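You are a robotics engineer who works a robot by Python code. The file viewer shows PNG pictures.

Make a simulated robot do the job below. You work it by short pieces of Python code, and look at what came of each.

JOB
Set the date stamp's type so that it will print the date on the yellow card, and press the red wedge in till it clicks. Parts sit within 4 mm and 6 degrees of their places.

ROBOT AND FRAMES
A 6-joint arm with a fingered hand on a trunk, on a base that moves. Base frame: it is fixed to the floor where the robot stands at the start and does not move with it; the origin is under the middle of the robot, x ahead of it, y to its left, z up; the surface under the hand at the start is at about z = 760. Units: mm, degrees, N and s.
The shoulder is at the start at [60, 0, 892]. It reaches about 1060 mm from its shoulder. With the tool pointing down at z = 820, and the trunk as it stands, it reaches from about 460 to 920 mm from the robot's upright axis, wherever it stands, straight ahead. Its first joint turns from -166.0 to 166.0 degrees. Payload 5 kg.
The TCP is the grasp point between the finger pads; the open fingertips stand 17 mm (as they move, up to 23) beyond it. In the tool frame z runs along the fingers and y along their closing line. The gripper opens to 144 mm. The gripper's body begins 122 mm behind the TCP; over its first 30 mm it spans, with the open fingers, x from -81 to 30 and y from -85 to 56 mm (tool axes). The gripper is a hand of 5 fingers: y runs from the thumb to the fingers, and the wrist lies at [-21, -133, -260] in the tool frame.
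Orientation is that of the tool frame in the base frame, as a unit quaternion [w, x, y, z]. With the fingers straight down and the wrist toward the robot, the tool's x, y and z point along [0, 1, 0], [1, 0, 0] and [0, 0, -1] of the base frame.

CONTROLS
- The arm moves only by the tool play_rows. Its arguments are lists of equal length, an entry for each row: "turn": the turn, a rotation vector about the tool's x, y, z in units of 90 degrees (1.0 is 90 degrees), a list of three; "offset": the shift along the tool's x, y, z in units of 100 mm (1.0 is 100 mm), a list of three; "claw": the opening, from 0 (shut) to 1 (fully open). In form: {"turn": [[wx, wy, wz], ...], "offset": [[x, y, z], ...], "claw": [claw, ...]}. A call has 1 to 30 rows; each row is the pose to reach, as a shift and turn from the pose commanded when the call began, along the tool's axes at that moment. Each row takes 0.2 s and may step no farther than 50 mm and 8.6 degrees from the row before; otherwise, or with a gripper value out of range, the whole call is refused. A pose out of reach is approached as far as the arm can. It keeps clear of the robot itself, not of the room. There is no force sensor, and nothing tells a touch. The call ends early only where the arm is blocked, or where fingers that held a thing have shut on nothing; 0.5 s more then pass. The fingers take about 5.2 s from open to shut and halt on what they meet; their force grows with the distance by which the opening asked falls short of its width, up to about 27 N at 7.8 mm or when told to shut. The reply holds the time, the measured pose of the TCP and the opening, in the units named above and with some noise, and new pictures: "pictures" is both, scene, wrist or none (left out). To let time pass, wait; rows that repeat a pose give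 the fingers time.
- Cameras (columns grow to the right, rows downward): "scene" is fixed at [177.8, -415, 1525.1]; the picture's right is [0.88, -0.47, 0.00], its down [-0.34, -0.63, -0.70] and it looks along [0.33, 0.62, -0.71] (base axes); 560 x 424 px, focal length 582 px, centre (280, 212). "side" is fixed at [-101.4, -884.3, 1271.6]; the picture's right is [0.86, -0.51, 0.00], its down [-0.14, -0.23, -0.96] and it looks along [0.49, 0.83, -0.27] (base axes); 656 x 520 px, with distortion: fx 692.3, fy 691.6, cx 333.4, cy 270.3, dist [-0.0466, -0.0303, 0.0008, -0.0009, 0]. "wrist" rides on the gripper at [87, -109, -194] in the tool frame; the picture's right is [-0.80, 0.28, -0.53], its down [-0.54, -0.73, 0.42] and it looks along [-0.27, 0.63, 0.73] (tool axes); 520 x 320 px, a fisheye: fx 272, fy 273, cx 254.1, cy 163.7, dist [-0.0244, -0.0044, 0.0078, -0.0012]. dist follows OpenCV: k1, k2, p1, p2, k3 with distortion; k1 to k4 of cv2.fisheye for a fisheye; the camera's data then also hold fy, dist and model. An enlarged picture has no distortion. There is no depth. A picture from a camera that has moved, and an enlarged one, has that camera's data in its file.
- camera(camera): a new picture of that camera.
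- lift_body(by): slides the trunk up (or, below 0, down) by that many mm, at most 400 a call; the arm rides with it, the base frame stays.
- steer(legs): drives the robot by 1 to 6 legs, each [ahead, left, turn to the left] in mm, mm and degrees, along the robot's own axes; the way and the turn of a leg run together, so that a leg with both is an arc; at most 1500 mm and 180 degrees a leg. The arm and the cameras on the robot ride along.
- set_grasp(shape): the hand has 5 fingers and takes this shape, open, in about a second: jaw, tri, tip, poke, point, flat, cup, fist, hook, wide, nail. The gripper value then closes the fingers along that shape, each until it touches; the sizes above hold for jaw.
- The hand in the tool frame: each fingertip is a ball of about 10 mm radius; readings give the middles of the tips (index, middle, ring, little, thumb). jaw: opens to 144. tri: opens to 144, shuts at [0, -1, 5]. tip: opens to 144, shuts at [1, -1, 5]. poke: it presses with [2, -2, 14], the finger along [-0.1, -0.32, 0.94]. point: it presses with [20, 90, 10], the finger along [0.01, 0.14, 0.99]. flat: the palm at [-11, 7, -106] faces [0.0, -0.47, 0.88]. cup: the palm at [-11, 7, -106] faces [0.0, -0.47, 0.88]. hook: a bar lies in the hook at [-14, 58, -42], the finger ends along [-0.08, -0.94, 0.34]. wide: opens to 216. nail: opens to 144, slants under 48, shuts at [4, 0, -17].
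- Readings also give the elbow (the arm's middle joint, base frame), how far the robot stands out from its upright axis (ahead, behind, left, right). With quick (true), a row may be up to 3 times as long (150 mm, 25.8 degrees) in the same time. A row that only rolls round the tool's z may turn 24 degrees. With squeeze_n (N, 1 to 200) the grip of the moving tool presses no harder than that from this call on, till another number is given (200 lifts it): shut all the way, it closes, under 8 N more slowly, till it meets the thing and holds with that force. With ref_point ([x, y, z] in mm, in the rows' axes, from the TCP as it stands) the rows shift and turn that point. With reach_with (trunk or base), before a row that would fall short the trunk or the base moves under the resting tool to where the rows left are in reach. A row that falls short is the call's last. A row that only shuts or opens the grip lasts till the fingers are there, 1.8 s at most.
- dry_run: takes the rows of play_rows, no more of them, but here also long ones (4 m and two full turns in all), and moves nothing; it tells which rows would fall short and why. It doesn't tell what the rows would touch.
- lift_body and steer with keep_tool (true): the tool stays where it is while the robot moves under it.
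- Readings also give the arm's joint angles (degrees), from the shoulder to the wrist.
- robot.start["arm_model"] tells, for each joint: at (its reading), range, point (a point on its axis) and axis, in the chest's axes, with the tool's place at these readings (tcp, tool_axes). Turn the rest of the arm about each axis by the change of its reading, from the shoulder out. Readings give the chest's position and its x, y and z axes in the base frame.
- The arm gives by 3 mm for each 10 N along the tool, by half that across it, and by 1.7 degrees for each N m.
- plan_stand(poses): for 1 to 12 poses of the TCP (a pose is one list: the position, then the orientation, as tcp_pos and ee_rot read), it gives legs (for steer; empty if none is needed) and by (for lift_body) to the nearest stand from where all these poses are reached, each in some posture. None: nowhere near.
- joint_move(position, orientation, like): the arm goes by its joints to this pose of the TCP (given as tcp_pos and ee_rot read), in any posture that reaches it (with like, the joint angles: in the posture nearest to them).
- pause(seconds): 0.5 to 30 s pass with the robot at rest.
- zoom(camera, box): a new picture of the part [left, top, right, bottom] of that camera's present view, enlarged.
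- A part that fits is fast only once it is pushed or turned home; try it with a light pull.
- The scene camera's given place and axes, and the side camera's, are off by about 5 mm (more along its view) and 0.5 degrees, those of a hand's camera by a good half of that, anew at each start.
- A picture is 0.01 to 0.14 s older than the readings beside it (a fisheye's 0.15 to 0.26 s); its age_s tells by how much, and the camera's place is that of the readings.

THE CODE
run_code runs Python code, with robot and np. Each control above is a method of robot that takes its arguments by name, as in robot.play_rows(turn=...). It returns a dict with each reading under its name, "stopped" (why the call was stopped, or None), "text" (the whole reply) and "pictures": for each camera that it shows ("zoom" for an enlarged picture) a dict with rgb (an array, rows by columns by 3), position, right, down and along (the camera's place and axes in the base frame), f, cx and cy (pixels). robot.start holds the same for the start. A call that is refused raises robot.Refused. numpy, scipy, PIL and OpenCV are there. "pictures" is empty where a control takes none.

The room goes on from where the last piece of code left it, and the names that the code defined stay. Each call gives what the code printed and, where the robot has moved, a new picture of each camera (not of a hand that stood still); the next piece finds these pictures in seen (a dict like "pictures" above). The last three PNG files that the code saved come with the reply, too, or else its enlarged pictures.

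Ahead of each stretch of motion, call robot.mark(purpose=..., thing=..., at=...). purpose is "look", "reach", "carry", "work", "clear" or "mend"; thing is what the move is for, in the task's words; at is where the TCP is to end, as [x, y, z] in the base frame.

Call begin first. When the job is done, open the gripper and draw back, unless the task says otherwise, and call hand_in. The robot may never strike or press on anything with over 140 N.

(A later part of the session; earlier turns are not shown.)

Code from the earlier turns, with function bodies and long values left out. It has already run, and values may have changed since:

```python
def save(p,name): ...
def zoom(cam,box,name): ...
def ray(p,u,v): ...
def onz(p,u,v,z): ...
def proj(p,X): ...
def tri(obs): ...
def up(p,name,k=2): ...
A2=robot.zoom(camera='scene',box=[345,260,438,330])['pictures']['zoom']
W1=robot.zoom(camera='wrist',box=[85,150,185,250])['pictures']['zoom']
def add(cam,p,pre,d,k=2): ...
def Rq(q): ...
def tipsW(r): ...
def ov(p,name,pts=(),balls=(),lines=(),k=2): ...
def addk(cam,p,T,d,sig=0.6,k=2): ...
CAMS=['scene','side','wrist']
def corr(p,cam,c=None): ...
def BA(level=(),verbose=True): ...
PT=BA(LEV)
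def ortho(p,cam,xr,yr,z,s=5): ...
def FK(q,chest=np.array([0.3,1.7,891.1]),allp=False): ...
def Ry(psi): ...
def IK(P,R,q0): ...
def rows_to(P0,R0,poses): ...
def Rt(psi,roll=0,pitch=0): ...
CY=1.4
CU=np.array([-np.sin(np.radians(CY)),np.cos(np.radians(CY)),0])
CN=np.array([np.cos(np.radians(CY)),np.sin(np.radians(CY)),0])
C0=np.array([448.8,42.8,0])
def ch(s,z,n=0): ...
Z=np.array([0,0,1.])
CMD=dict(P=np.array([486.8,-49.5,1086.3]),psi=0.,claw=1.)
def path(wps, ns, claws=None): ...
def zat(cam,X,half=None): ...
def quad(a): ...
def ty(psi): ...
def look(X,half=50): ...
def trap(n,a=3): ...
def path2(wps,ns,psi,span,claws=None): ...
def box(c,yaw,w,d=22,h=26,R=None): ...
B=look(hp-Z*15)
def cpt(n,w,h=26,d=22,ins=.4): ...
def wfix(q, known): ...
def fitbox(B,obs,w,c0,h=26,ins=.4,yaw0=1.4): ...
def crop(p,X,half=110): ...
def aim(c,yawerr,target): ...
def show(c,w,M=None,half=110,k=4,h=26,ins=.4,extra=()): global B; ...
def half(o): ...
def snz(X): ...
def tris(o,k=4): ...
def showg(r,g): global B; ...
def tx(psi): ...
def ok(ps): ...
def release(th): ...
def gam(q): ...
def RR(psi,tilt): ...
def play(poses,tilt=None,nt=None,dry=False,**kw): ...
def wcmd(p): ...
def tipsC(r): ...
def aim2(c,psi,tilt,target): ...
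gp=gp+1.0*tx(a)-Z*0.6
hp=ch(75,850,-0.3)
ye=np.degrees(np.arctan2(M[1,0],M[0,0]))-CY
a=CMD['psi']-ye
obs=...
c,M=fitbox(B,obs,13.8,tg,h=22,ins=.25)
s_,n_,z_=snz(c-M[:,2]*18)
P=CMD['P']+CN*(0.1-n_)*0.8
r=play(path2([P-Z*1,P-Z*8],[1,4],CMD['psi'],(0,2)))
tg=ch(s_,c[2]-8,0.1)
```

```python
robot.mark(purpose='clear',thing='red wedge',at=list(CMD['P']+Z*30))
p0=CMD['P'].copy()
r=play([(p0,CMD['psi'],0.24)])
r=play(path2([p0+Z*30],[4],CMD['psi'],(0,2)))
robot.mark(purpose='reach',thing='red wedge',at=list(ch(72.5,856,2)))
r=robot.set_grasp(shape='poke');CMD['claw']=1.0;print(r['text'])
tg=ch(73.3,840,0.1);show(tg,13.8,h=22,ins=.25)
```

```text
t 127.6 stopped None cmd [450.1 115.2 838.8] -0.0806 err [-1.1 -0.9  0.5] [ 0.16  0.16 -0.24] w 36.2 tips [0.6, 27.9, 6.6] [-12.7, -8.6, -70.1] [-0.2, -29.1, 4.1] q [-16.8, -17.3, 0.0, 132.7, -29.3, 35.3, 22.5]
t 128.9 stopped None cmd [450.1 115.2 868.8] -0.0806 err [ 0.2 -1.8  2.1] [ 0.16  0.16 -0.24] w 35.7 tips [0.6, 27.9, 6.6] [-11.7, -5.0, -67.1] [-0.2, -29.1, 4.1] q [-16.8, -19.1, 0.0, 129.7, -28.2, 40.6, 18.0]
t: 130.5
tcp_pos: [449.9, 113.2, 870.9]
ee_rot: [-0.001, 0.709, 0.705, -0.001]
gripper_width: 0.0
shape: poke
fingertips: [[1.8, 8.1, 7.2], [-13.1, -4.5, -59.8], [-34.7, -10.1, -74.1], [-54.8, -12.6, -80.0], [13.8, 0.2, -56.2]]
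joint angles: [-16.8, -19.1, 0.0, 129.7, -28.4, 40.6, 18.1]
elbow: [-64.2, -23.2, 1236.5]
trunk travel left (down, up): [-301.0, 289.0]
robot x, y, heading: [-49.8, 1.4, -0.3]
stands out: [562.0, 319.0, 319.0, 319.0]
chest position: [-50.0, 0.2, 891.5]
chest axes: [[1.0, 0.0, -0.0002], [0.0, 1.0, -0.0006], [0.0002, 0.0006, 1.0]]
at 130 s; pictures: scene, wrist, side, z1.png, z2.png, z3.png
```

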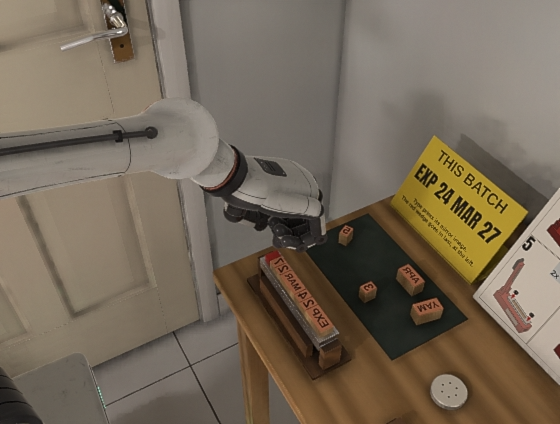

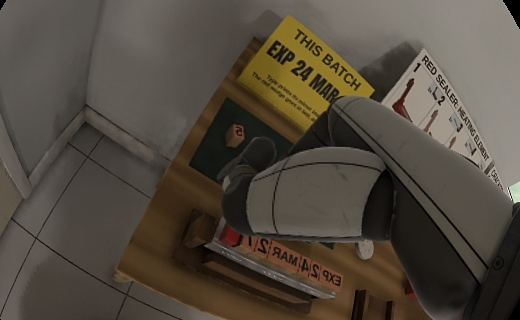

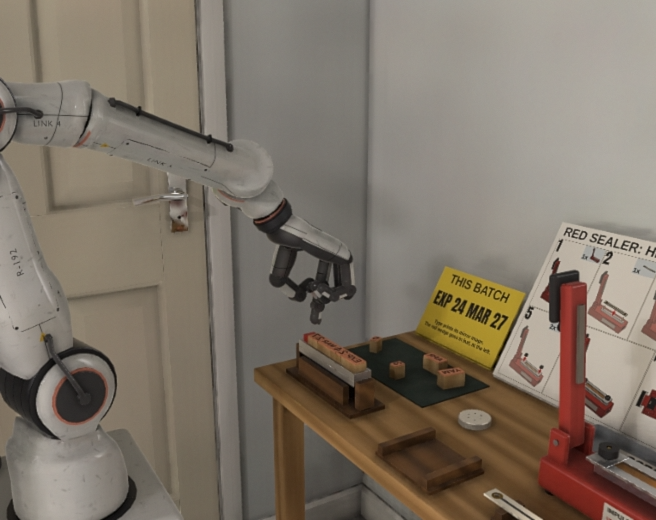

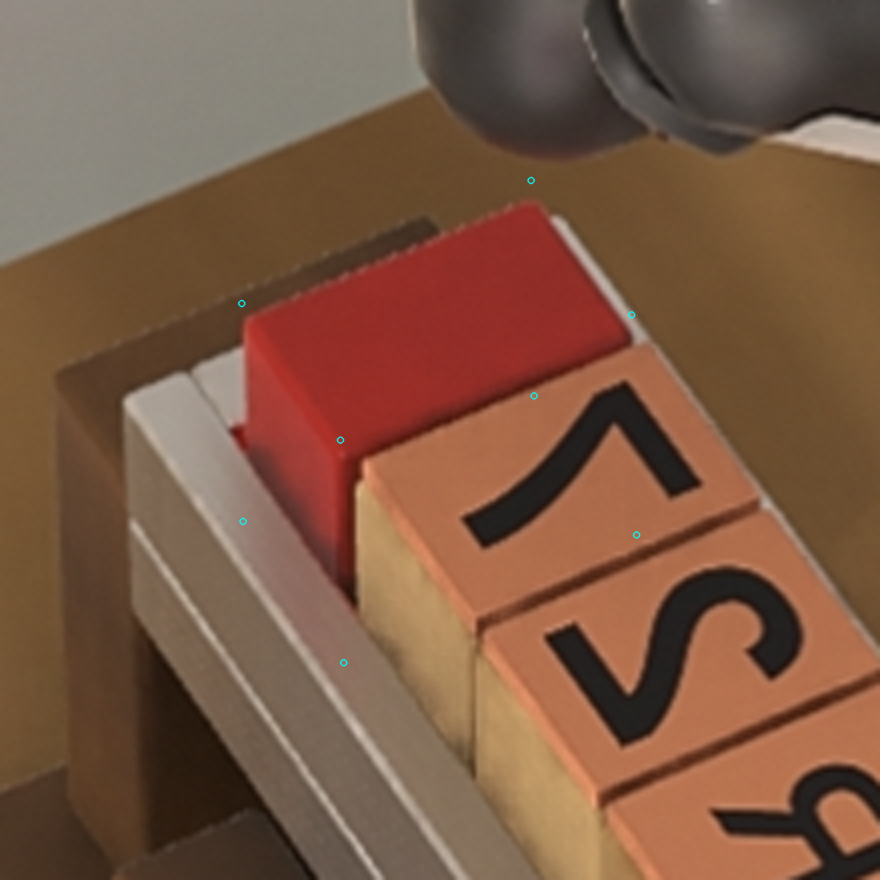

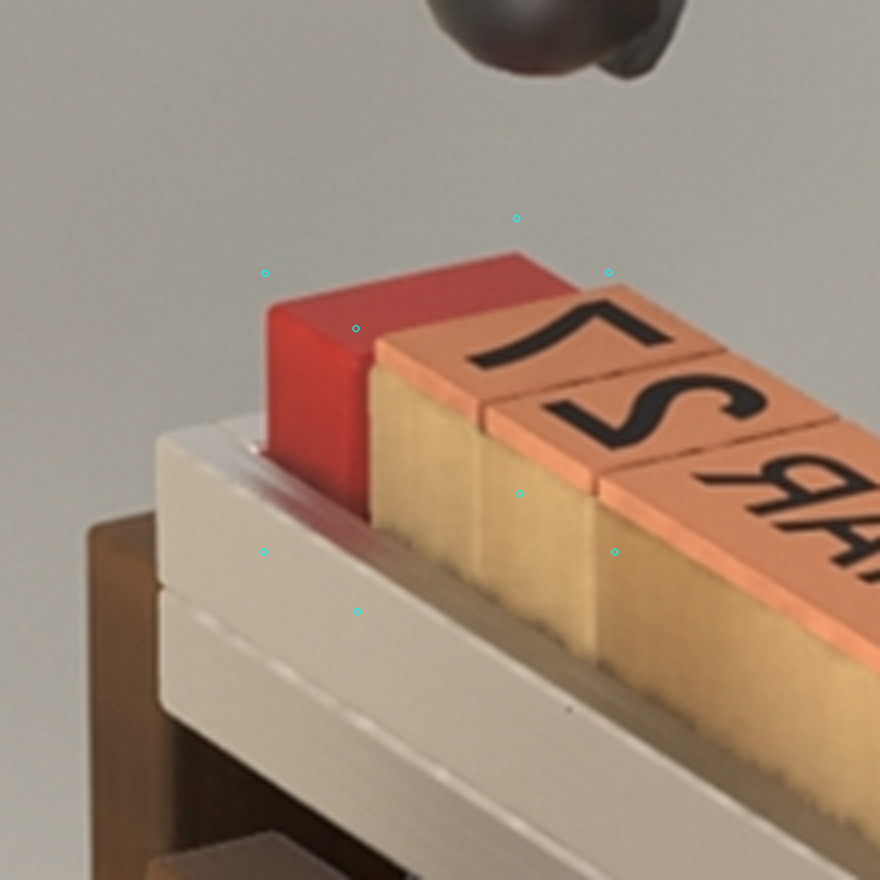

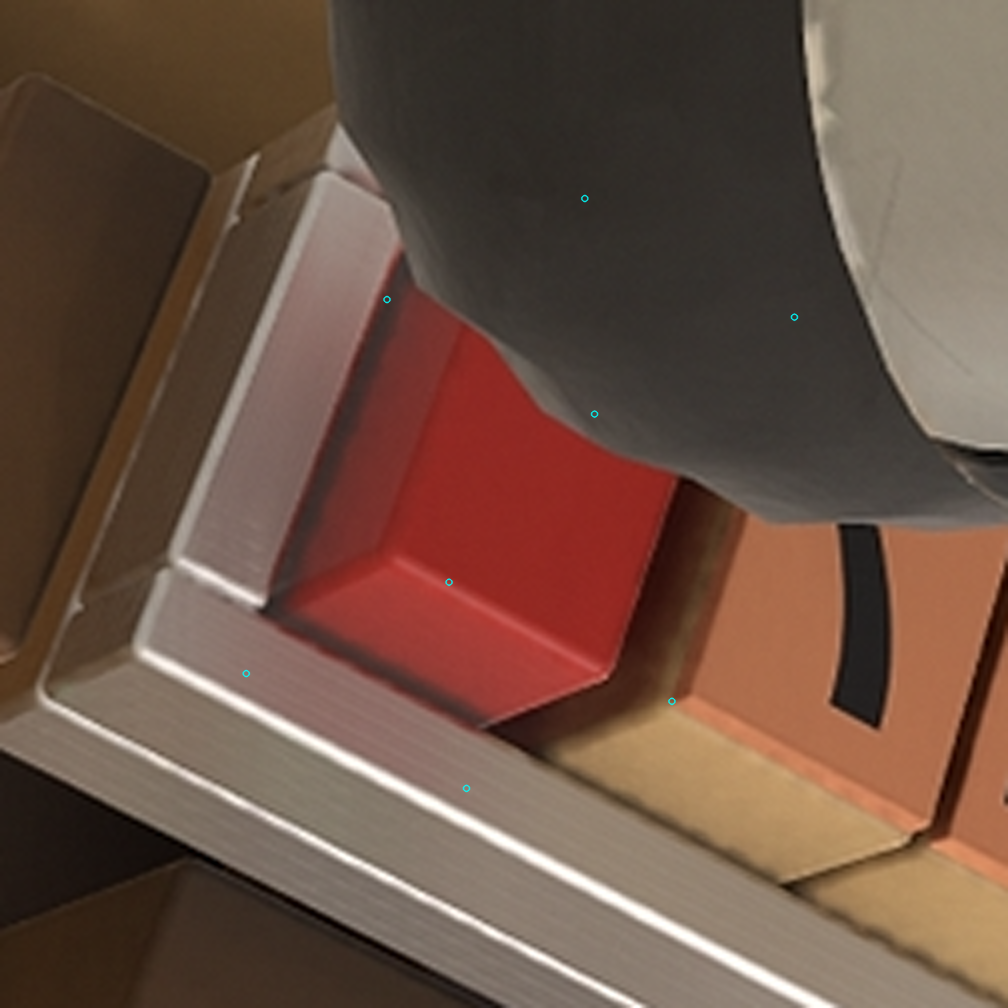

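```python
Bpre=dict(B)
tris(dict(scene=dict(T=(536,200),L=(246,320),B=(344,457)),side=dict(T=(518,251),L=(268,307),B=(358,356))))
tris(dict(scene=dict(T=(650,342),L=(364,462)),side=dict(T=(621,283),L=(377,338))))
X=tipsC(r)[0];print(snz(X))
B=look(X)
for i,k in enumerate(CAMS[:2]):
    B[k]=crop(B[k],X,130);ov(B[k],f'z{i+1}.png',balls=[X],k=4)
```

```text
T [ 80.64  11.47 837.1 ] [0.1 0.1]
L [ 80.96  -9.82 836.9 ] [0. 0.]
B [ 67.07 -10.26 837.6 ] [0. 0.]
T [ 64.06  10.57 840.1 ] [0.2 0.2]
L [ 64.37 -10.23 839.9 ] [0. 0.]
[ 73.9   11.18 861.61]
at 130 s; pictures: z1.png, z2.png
```

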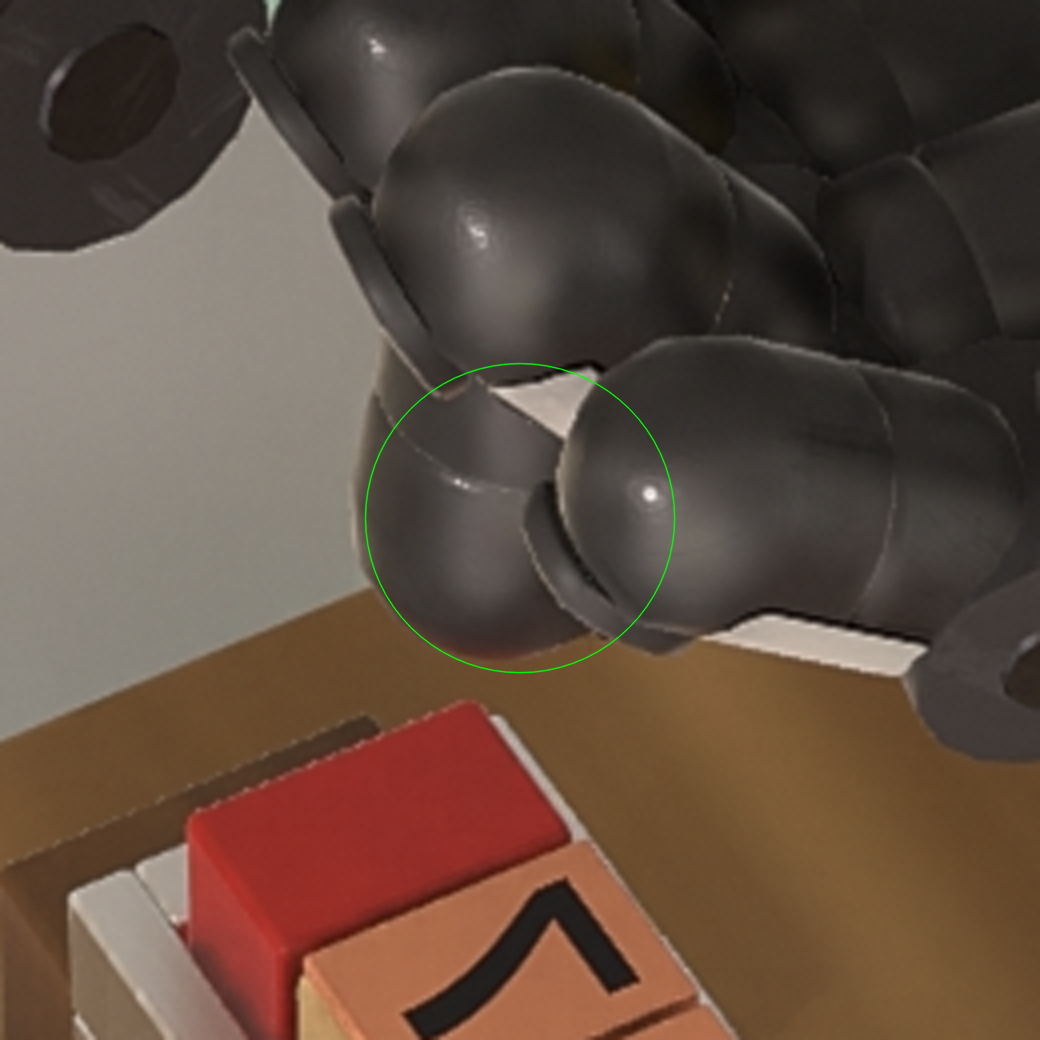

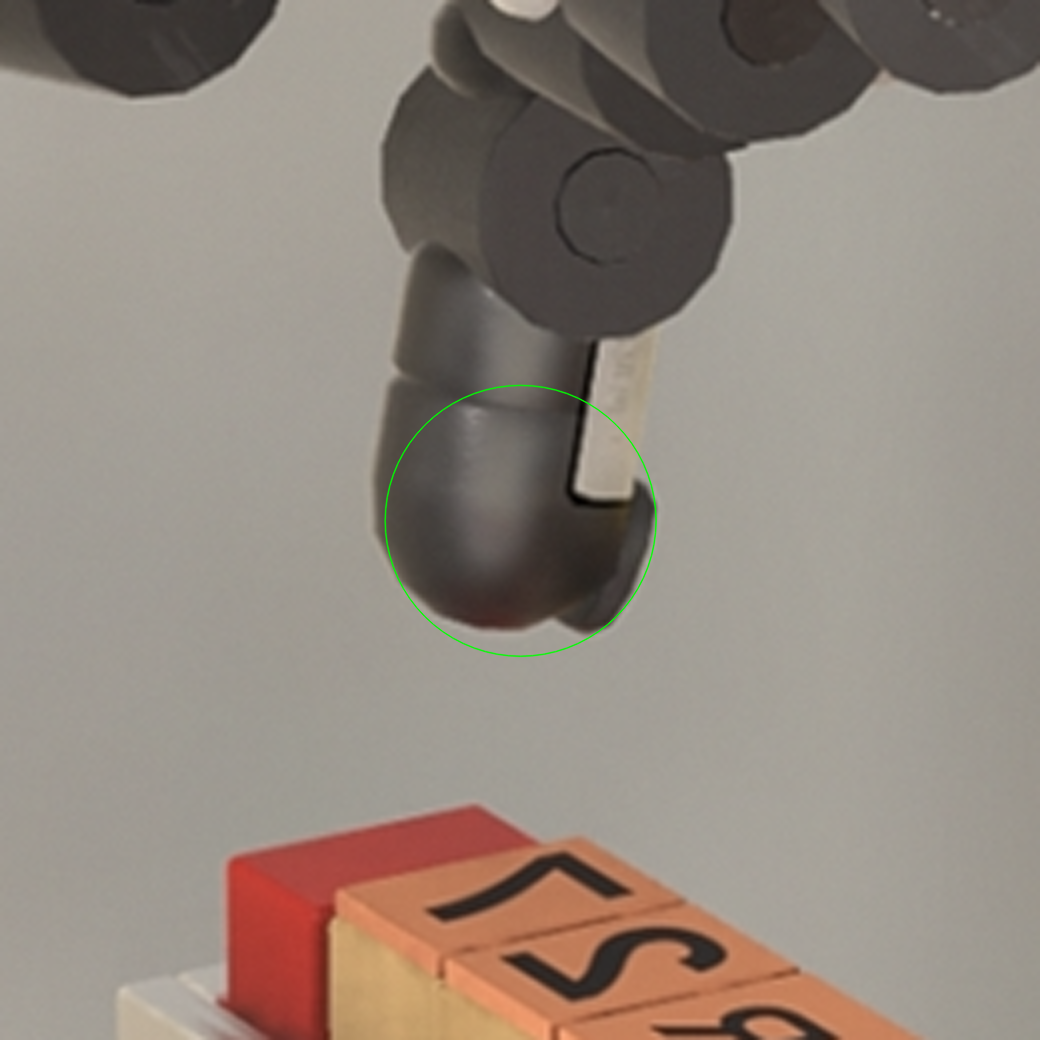

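```python
I,e=tri([(B['scene'],499/4,512/4),(B['side'],500/4,505/4)]);print(snz(I),e,snz(CMD['P']))
P=CMD['P']+CU*(74.6-snz(I)[0])+CN*(0.5-snz(I)[1])+Z*(849.5-I[2])
r=play(path2([P],[4],CMD['psi'],(0,2)))
X=tipsC(r)[0];print(snz(X))
B=look(X)
for i,k in enumerate(CAMS[:2]):
    B[k]=crop(B[k],X-Z*5,130);ov(B[k],f'z{i+1}.png',balls=[X],k=4)
```

```text
[ 73.89   9.51 863.2 ] [0.1 0.1] [ 72.31   3.03 868.81]
t 131.6 stopped None cmd [441.  115.7 855.1] -0.0806 err [ 0.6 -1.6  1.6] [ 0.16  0.16 -0.24] w 0.0 tips [3.6, 1.5, 3.7] [-13.4, -5.7, -66.3] [7.7, -5.7, -57.7] q [-17.3, -19.5, 0.0, 132.1, -29.1, 38.6, 20.6]
[ 76.58  -4.38 851.41]
at 132 s; pictures: scene, wrist, side, z1.png, z2.png
```

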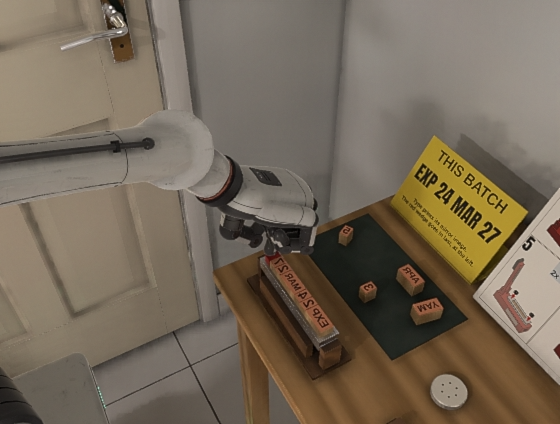

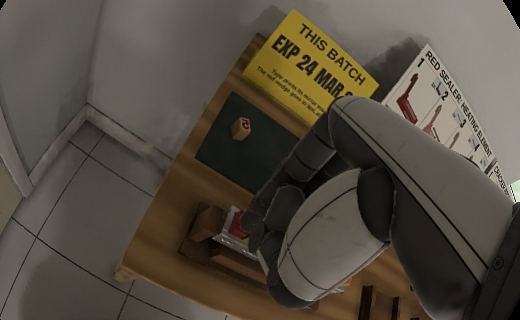

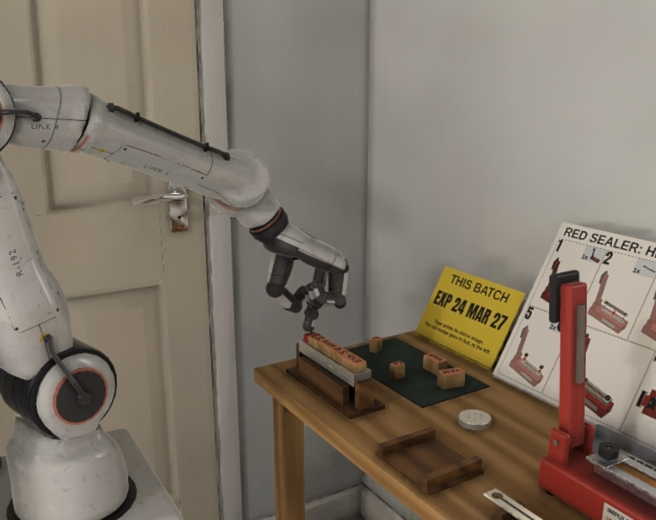

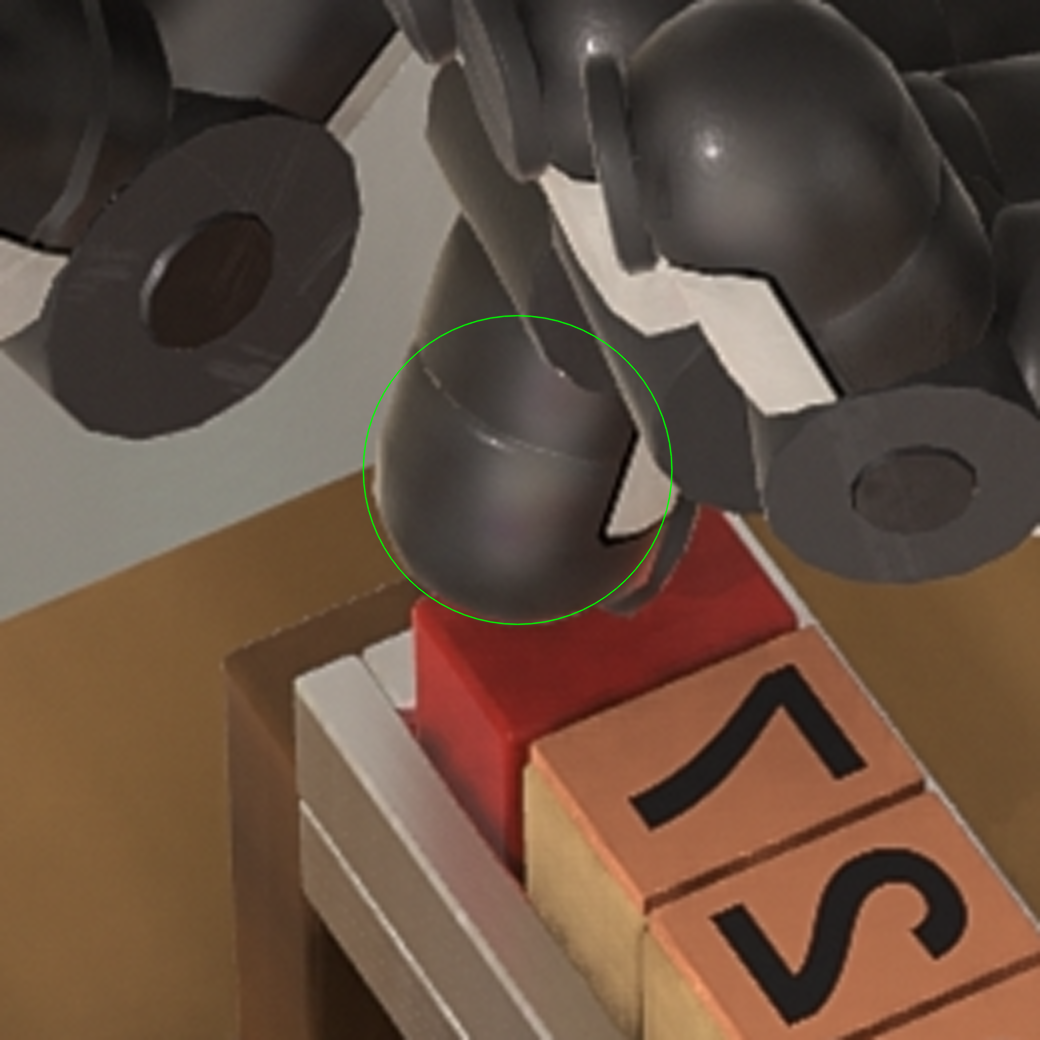

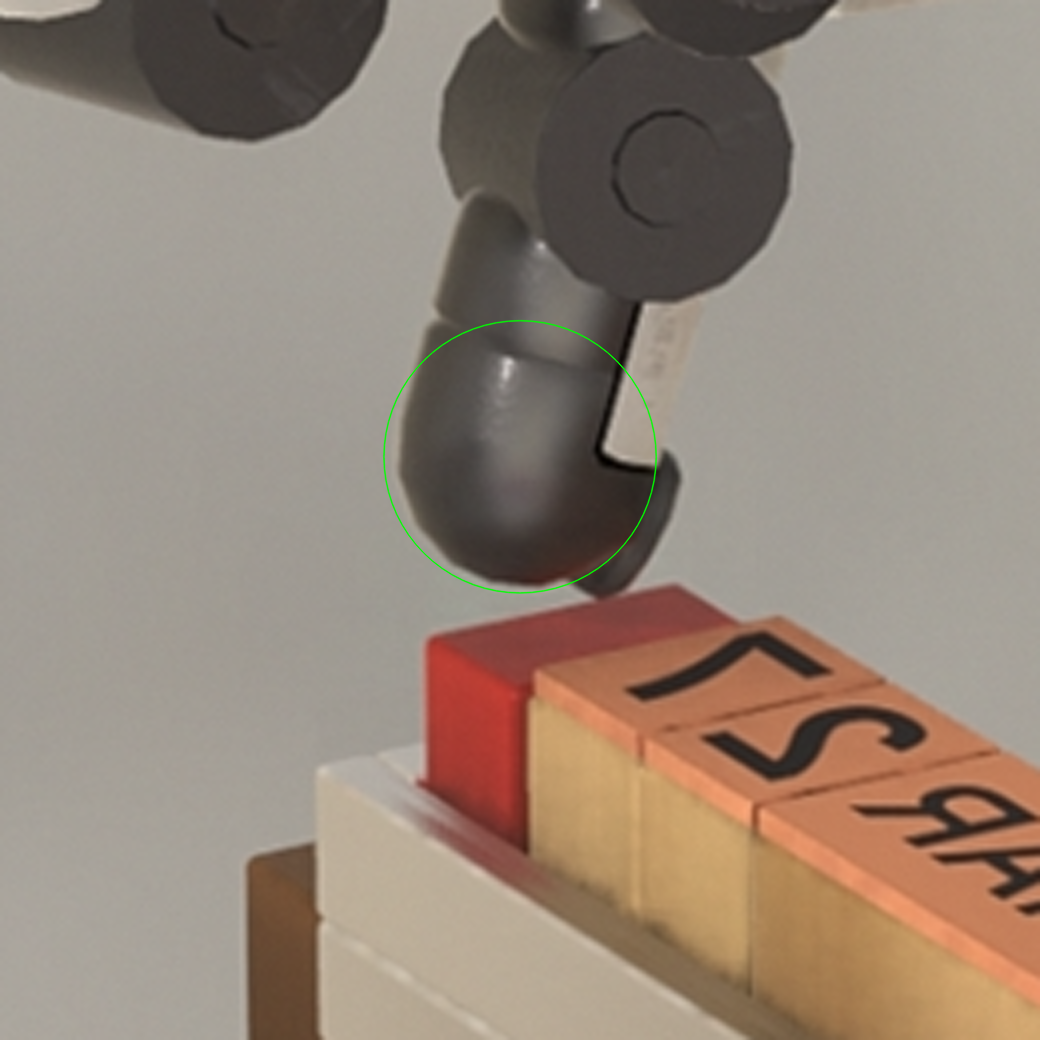

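```python
I,e=tri([(B['scene'],520/4,476/4),(B['side'],525/4,459/4)]);print(snz(I),e)
Pp=CMD['P']+CU*(74.8-snz(I)[0])+CN*(-3.5-snz(I)[1]);zb=I[2]
robot.mark(purpose='work',thing='red wedge',at=list(Pp+Z*(842-zb)))
S0=corr(zat('side',ch(10,820)),'side')
r=play(path2([Pp+Z*(849-zb),Pp+Z*(842-zb)],[2,6],CMD['psi'],(0,2)))
def showp():
    global B,S1
    B=look(ch(74,835))
    for i,k in enumerate(CAMS[:2]):
        B[k]=crop(B[k],ch(74,835),110);ov(B[k],f'z{i+1}.png',pts=[ch(80.64,837.1,11.47),ch(80.96,836.9,-9.82),ch(67.07,837.6,-10.26),ch(64.37,839.9,-10.23),PT['CL']],k=4)
    S1=corr(zat('side',ch(10,820)),'side');ov(S1,'z3.png',pts=quad('C'))
showp()
```

```text
[ 75.93  -4.45 851.4 ] [0.1 0.1]
t 133.3 stopped None cmd [442.  114.5 845.7] -0.0806 err [0.8 0.2 6.5] [ 0.16 -0.32 -0.24] w 0.0 tips [2.9, -1.1, 3.3] [-13.4, -5.7, -66.3] [7.7, -5.7, -57.7] q [-17.2, -19.4, 0.0, 132.9, -29.3, 37.1, 21.7]
at 133 s; pictures: scene, wrist, side, z1.png, z2.png, z3.png
```

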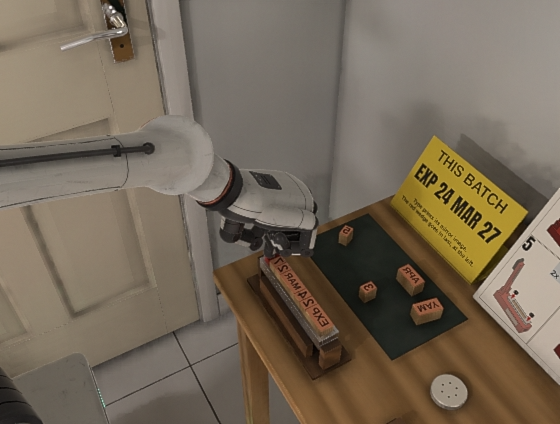

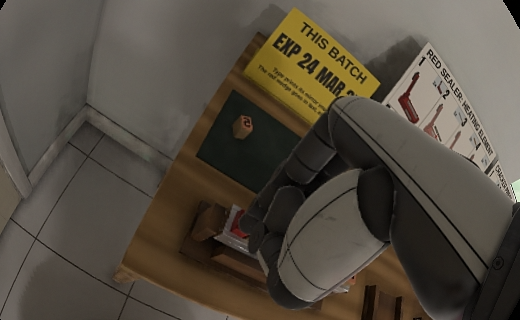

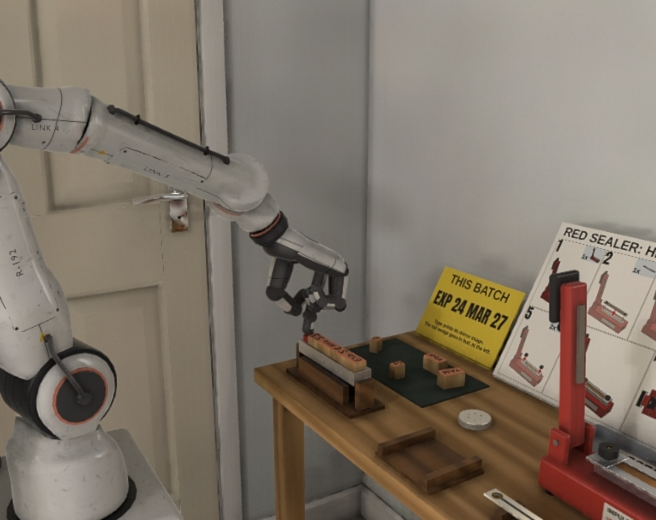

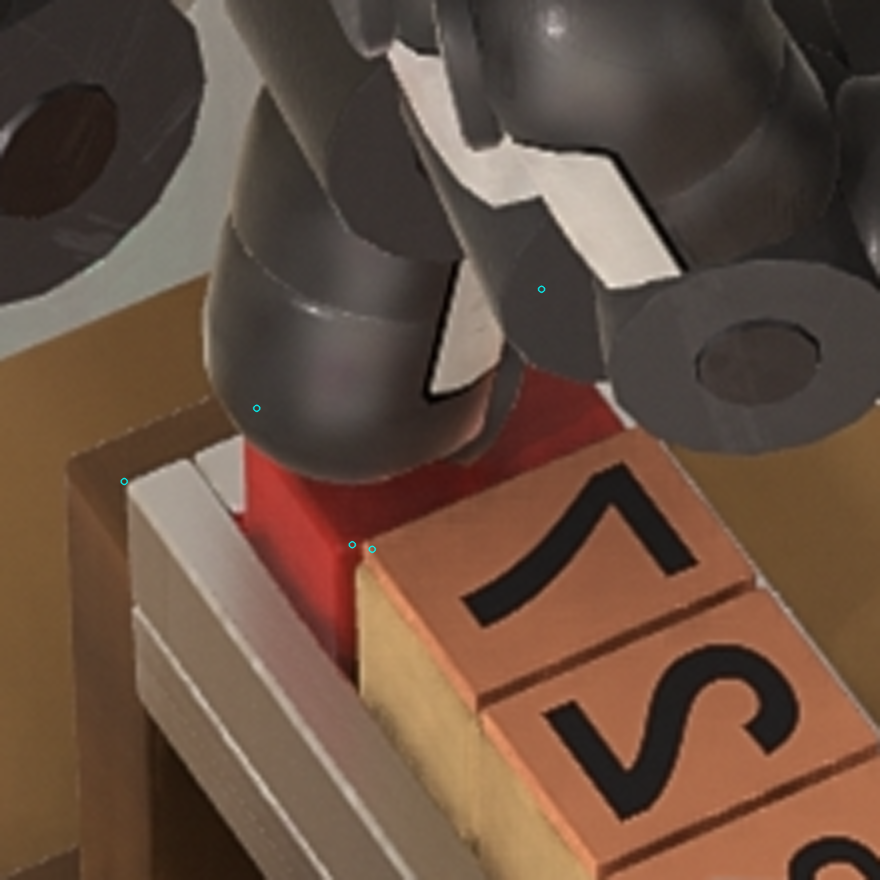

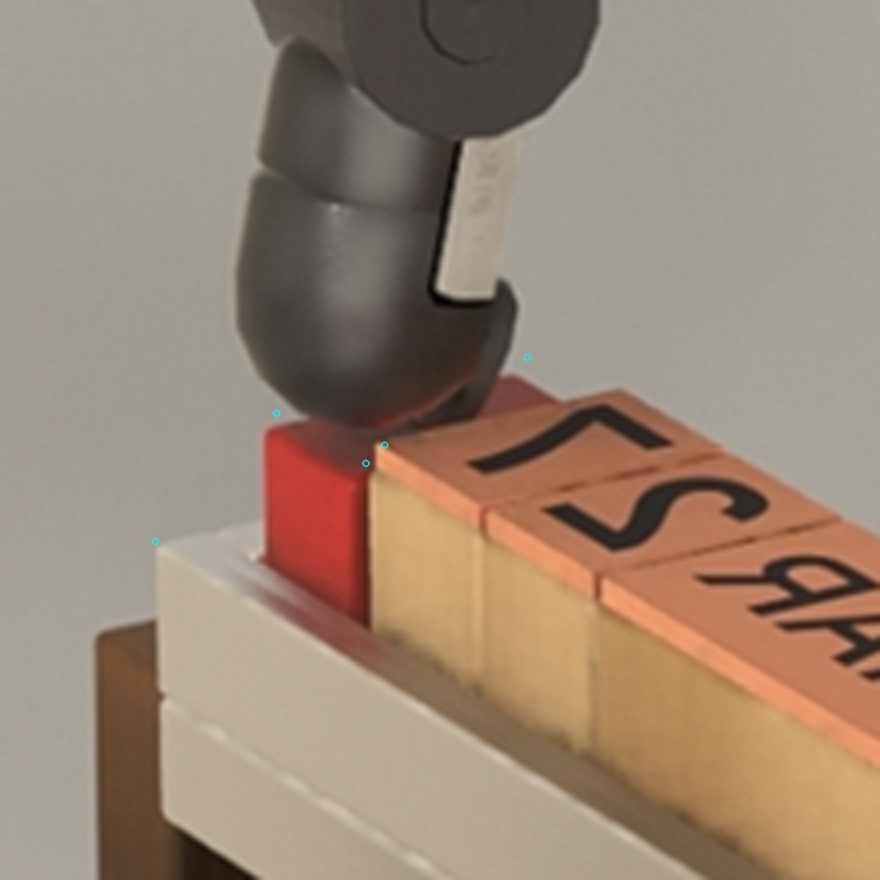

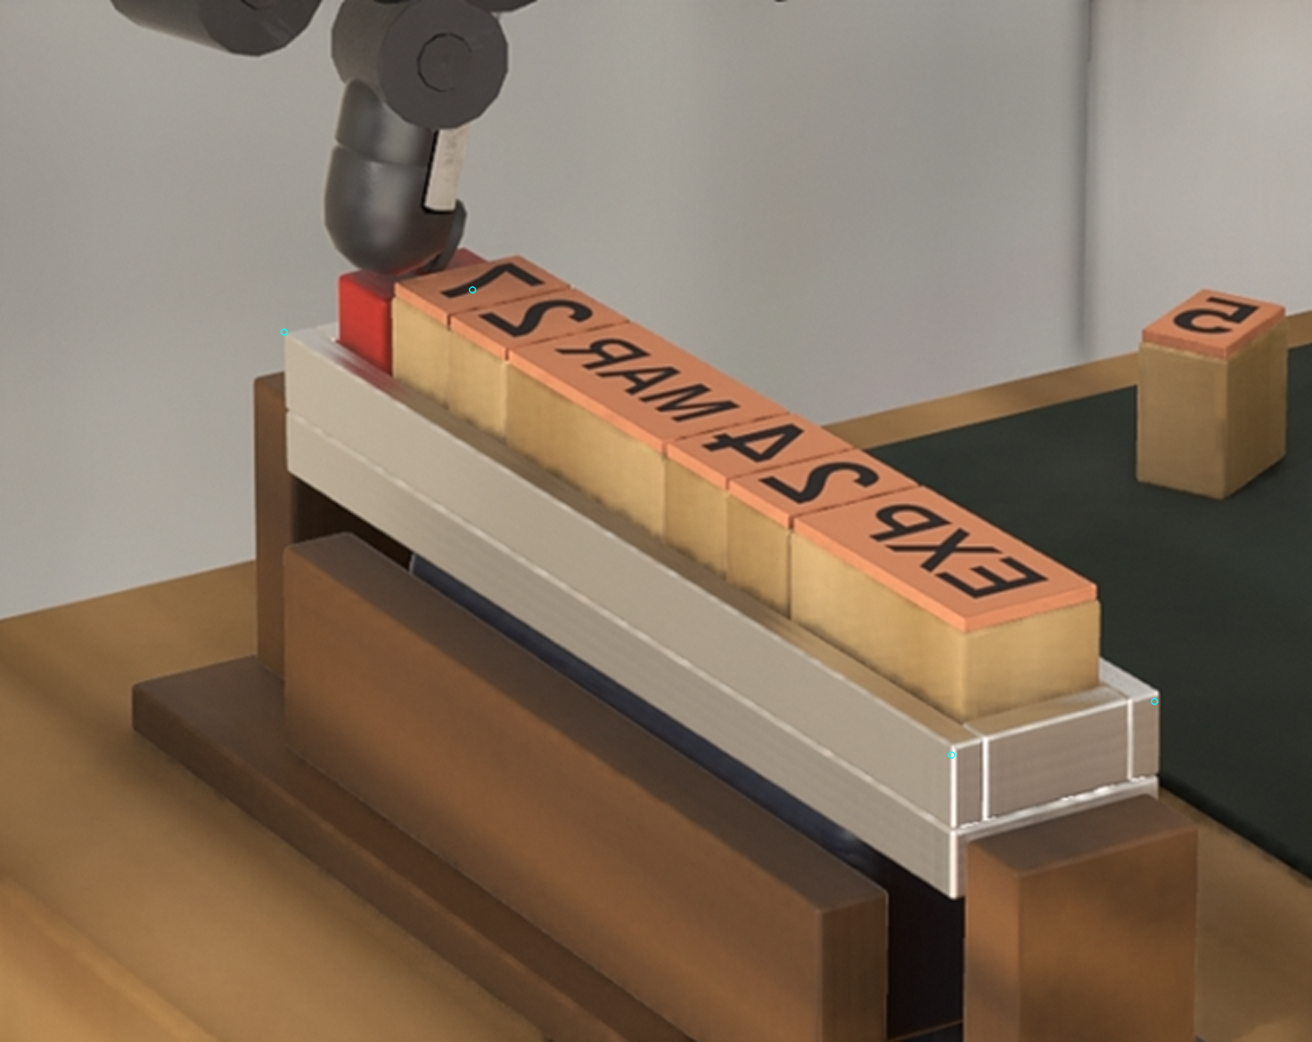

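```python
tris(dict(scene=dict(B=(338,545),S=(364,545),C=(128,487)),side=dict(B=(353,476),S=(376,446),C=(159,548))))
def zfrom(p,u,v,s=None,n=None):
    o,d=ray(p,u,v);t=(n-(o-C0)@CN)/(d@CN);return snz(o+t*d)
print('now',zfrom(B['side'],266/4,430/4,n=-10.5),zfrom(B['side'],514/4,374/4,n=10.8))
# wedge height from the start pictures
for o in [((173,209),(160,306),(519,644),(505,663)),((128,136),(114,232),(469,606),(454,629))]:
    t_=tri([(corr(A2,'scene'),o[0][0]/2,o[0][1]/2),(corr(W1,'wrist'),o[2][0]/2,o[2][1]/2)])[0];b_=tri([(corr(A2,'scene'),o[1][0]/2,o[1][1]/2),(corr(W1,'wrist'),o[3][0]/2,o[3][1]/2)])[0];print(t_,b_)
```

```text
B [ 68.58 -10.53 836.2 ] [0. 0.]
S [ 65.17 -10.41 839.6 ] [0. 0.]
C [ 88.12 -15.95 825.2 ] [0. 0.]
now [ 81.39 -10.5  835.58] [ 81.49  10.8  835.65]
[569.5  49.6 785.3] [570.7  50.2 763. ]
[571.3  62.7 785.8] [571.7  63.3 764.1]
at 133 s; pictures: none, as the robot has not moved
```

```python
r=play(path2([CMD['P']-Z*3+CN*0.8],[3],CMD['psi'],(0,2)))
showp()
```

```text
t 134.4 stopped None cmd [442.8 114.6 842.7] -0.0806 err [0.5 1.2 7.2] [ 0.32 -0.49 -0.24] w 0.0 tips [4.0, -2.0, 4.1] [-13.4, -5.7, -66.3] [7.7, -5.7, -57.7] q [-17.1, -19.2, 0.0, 133.0, -29.1, 36.5, 21.8]
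at 134 s; pictures: scene, wrist, side, z1.png, z2.png, z3.png
```

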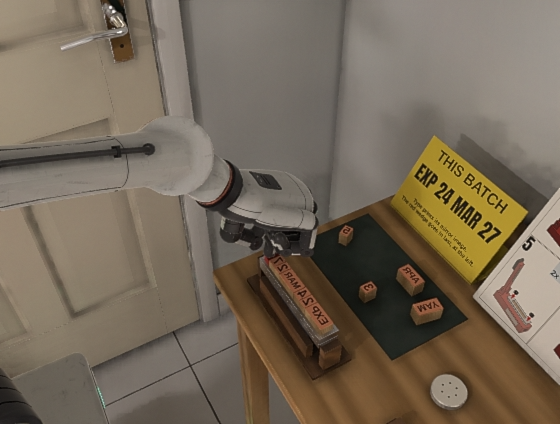

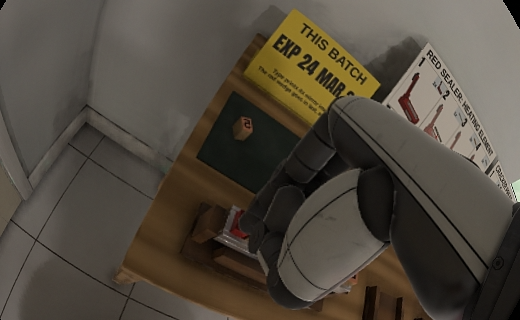

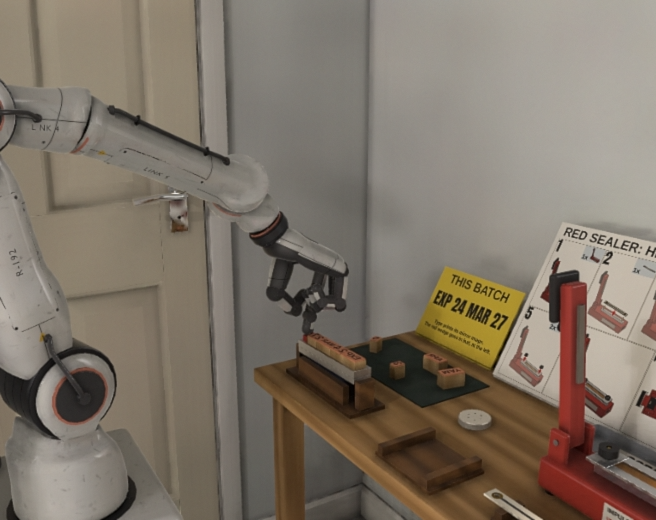

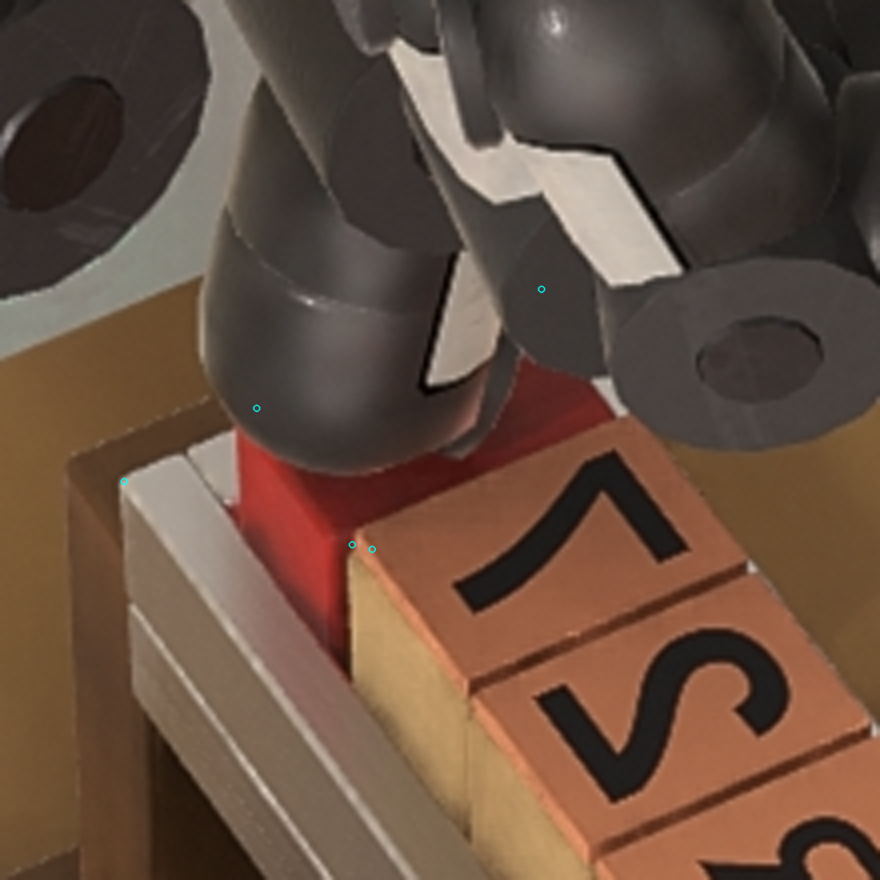

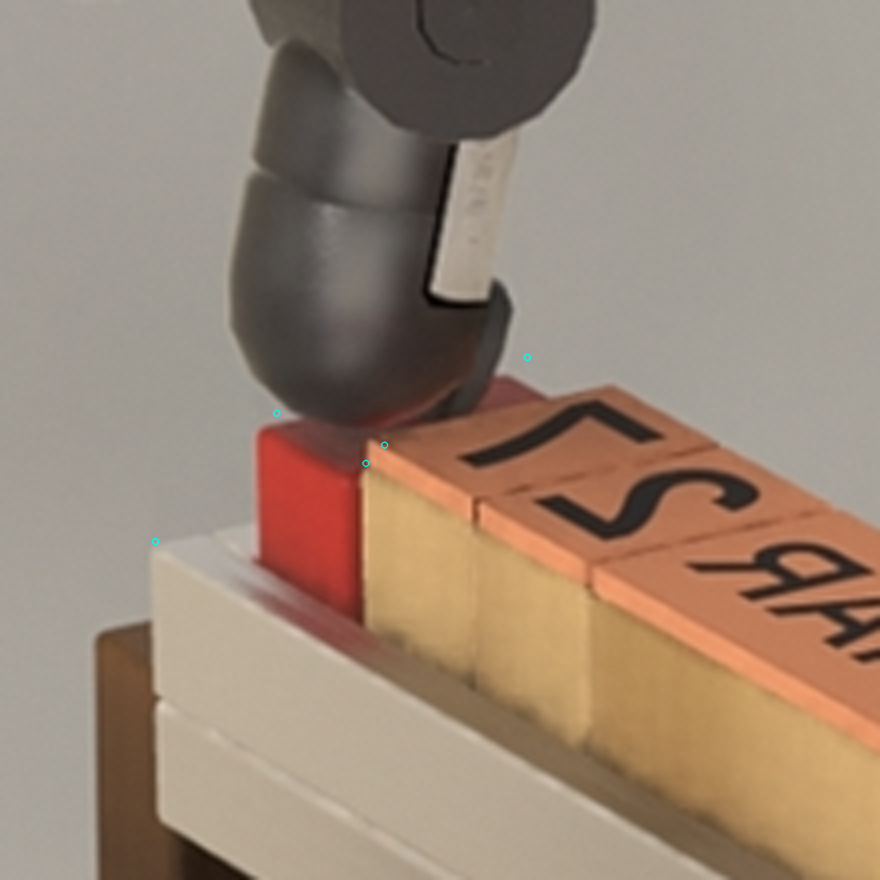

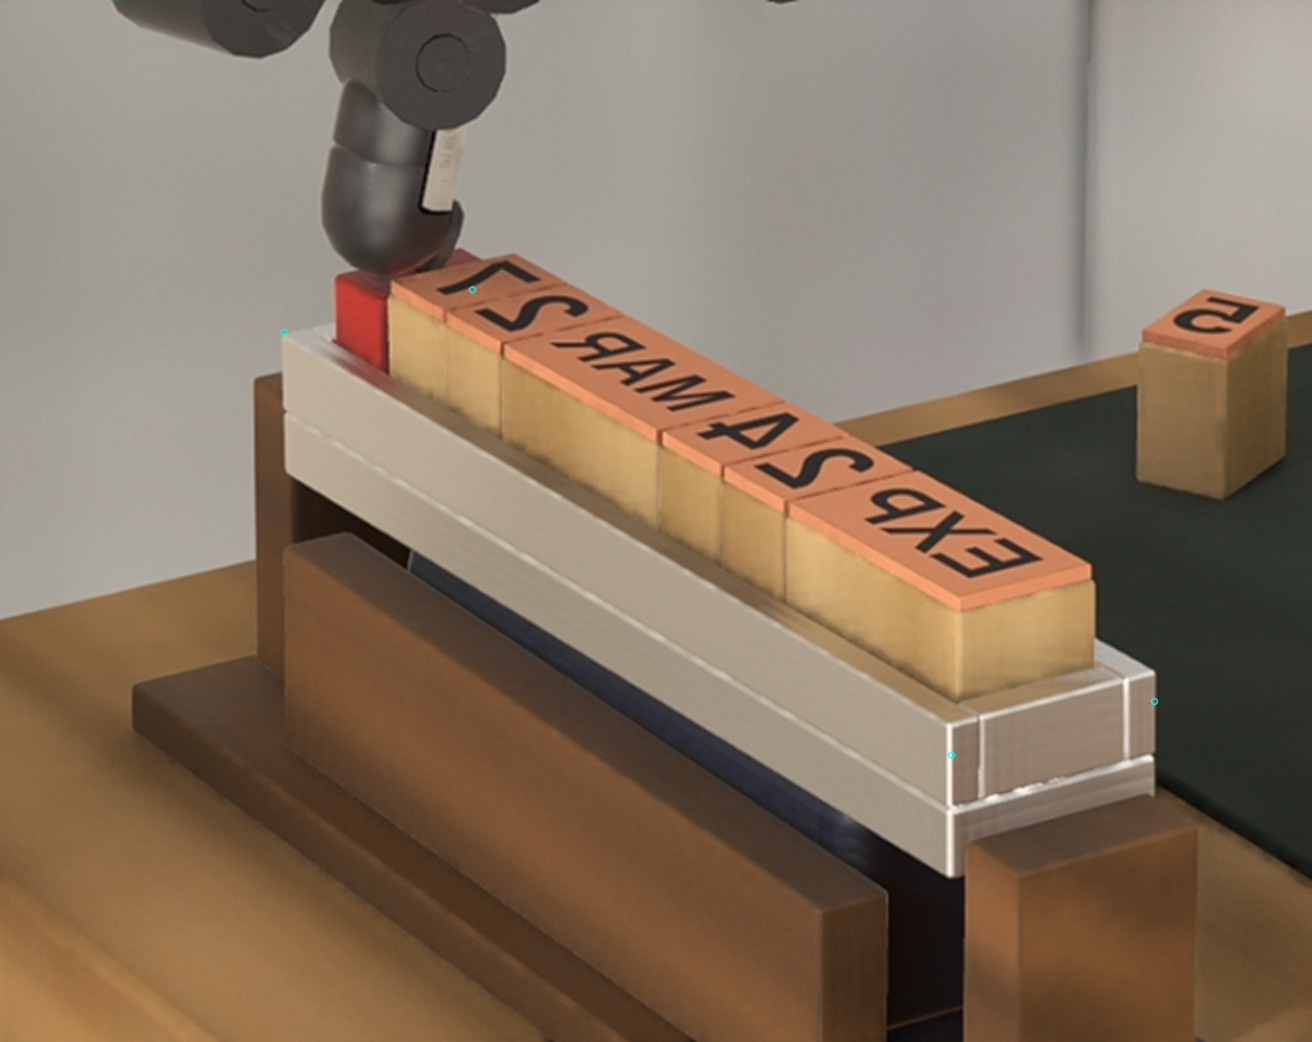

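```python
p0=CMD['P'].copy()
robot.mark(purpose='clear',thing='red wedge',at=list(p0+Z*35))
r=play(path2([p0+Z*10-CN*0.8,p0+Z*35],[7,11],CMD['psi'],(0,2)))
showp()
```

```text
t 137.1 stopped None cmd [442.8 114.6 877.7] -0.0806 err [-1.  -0.2  1.3] [ 0.08  0.08 -0.24] w 0.0 tips [3.6, 2.4, 4.9] [-13.4, -5.7, -66.3] [7.7, -5.7, -57.7] q [-17.2, -20.6, 0.0, 129.7, -28.5, 42.4, 17.4]
at 137 s; pictures: scene, wrist, side, z1.png, z2.png, z3.png
```

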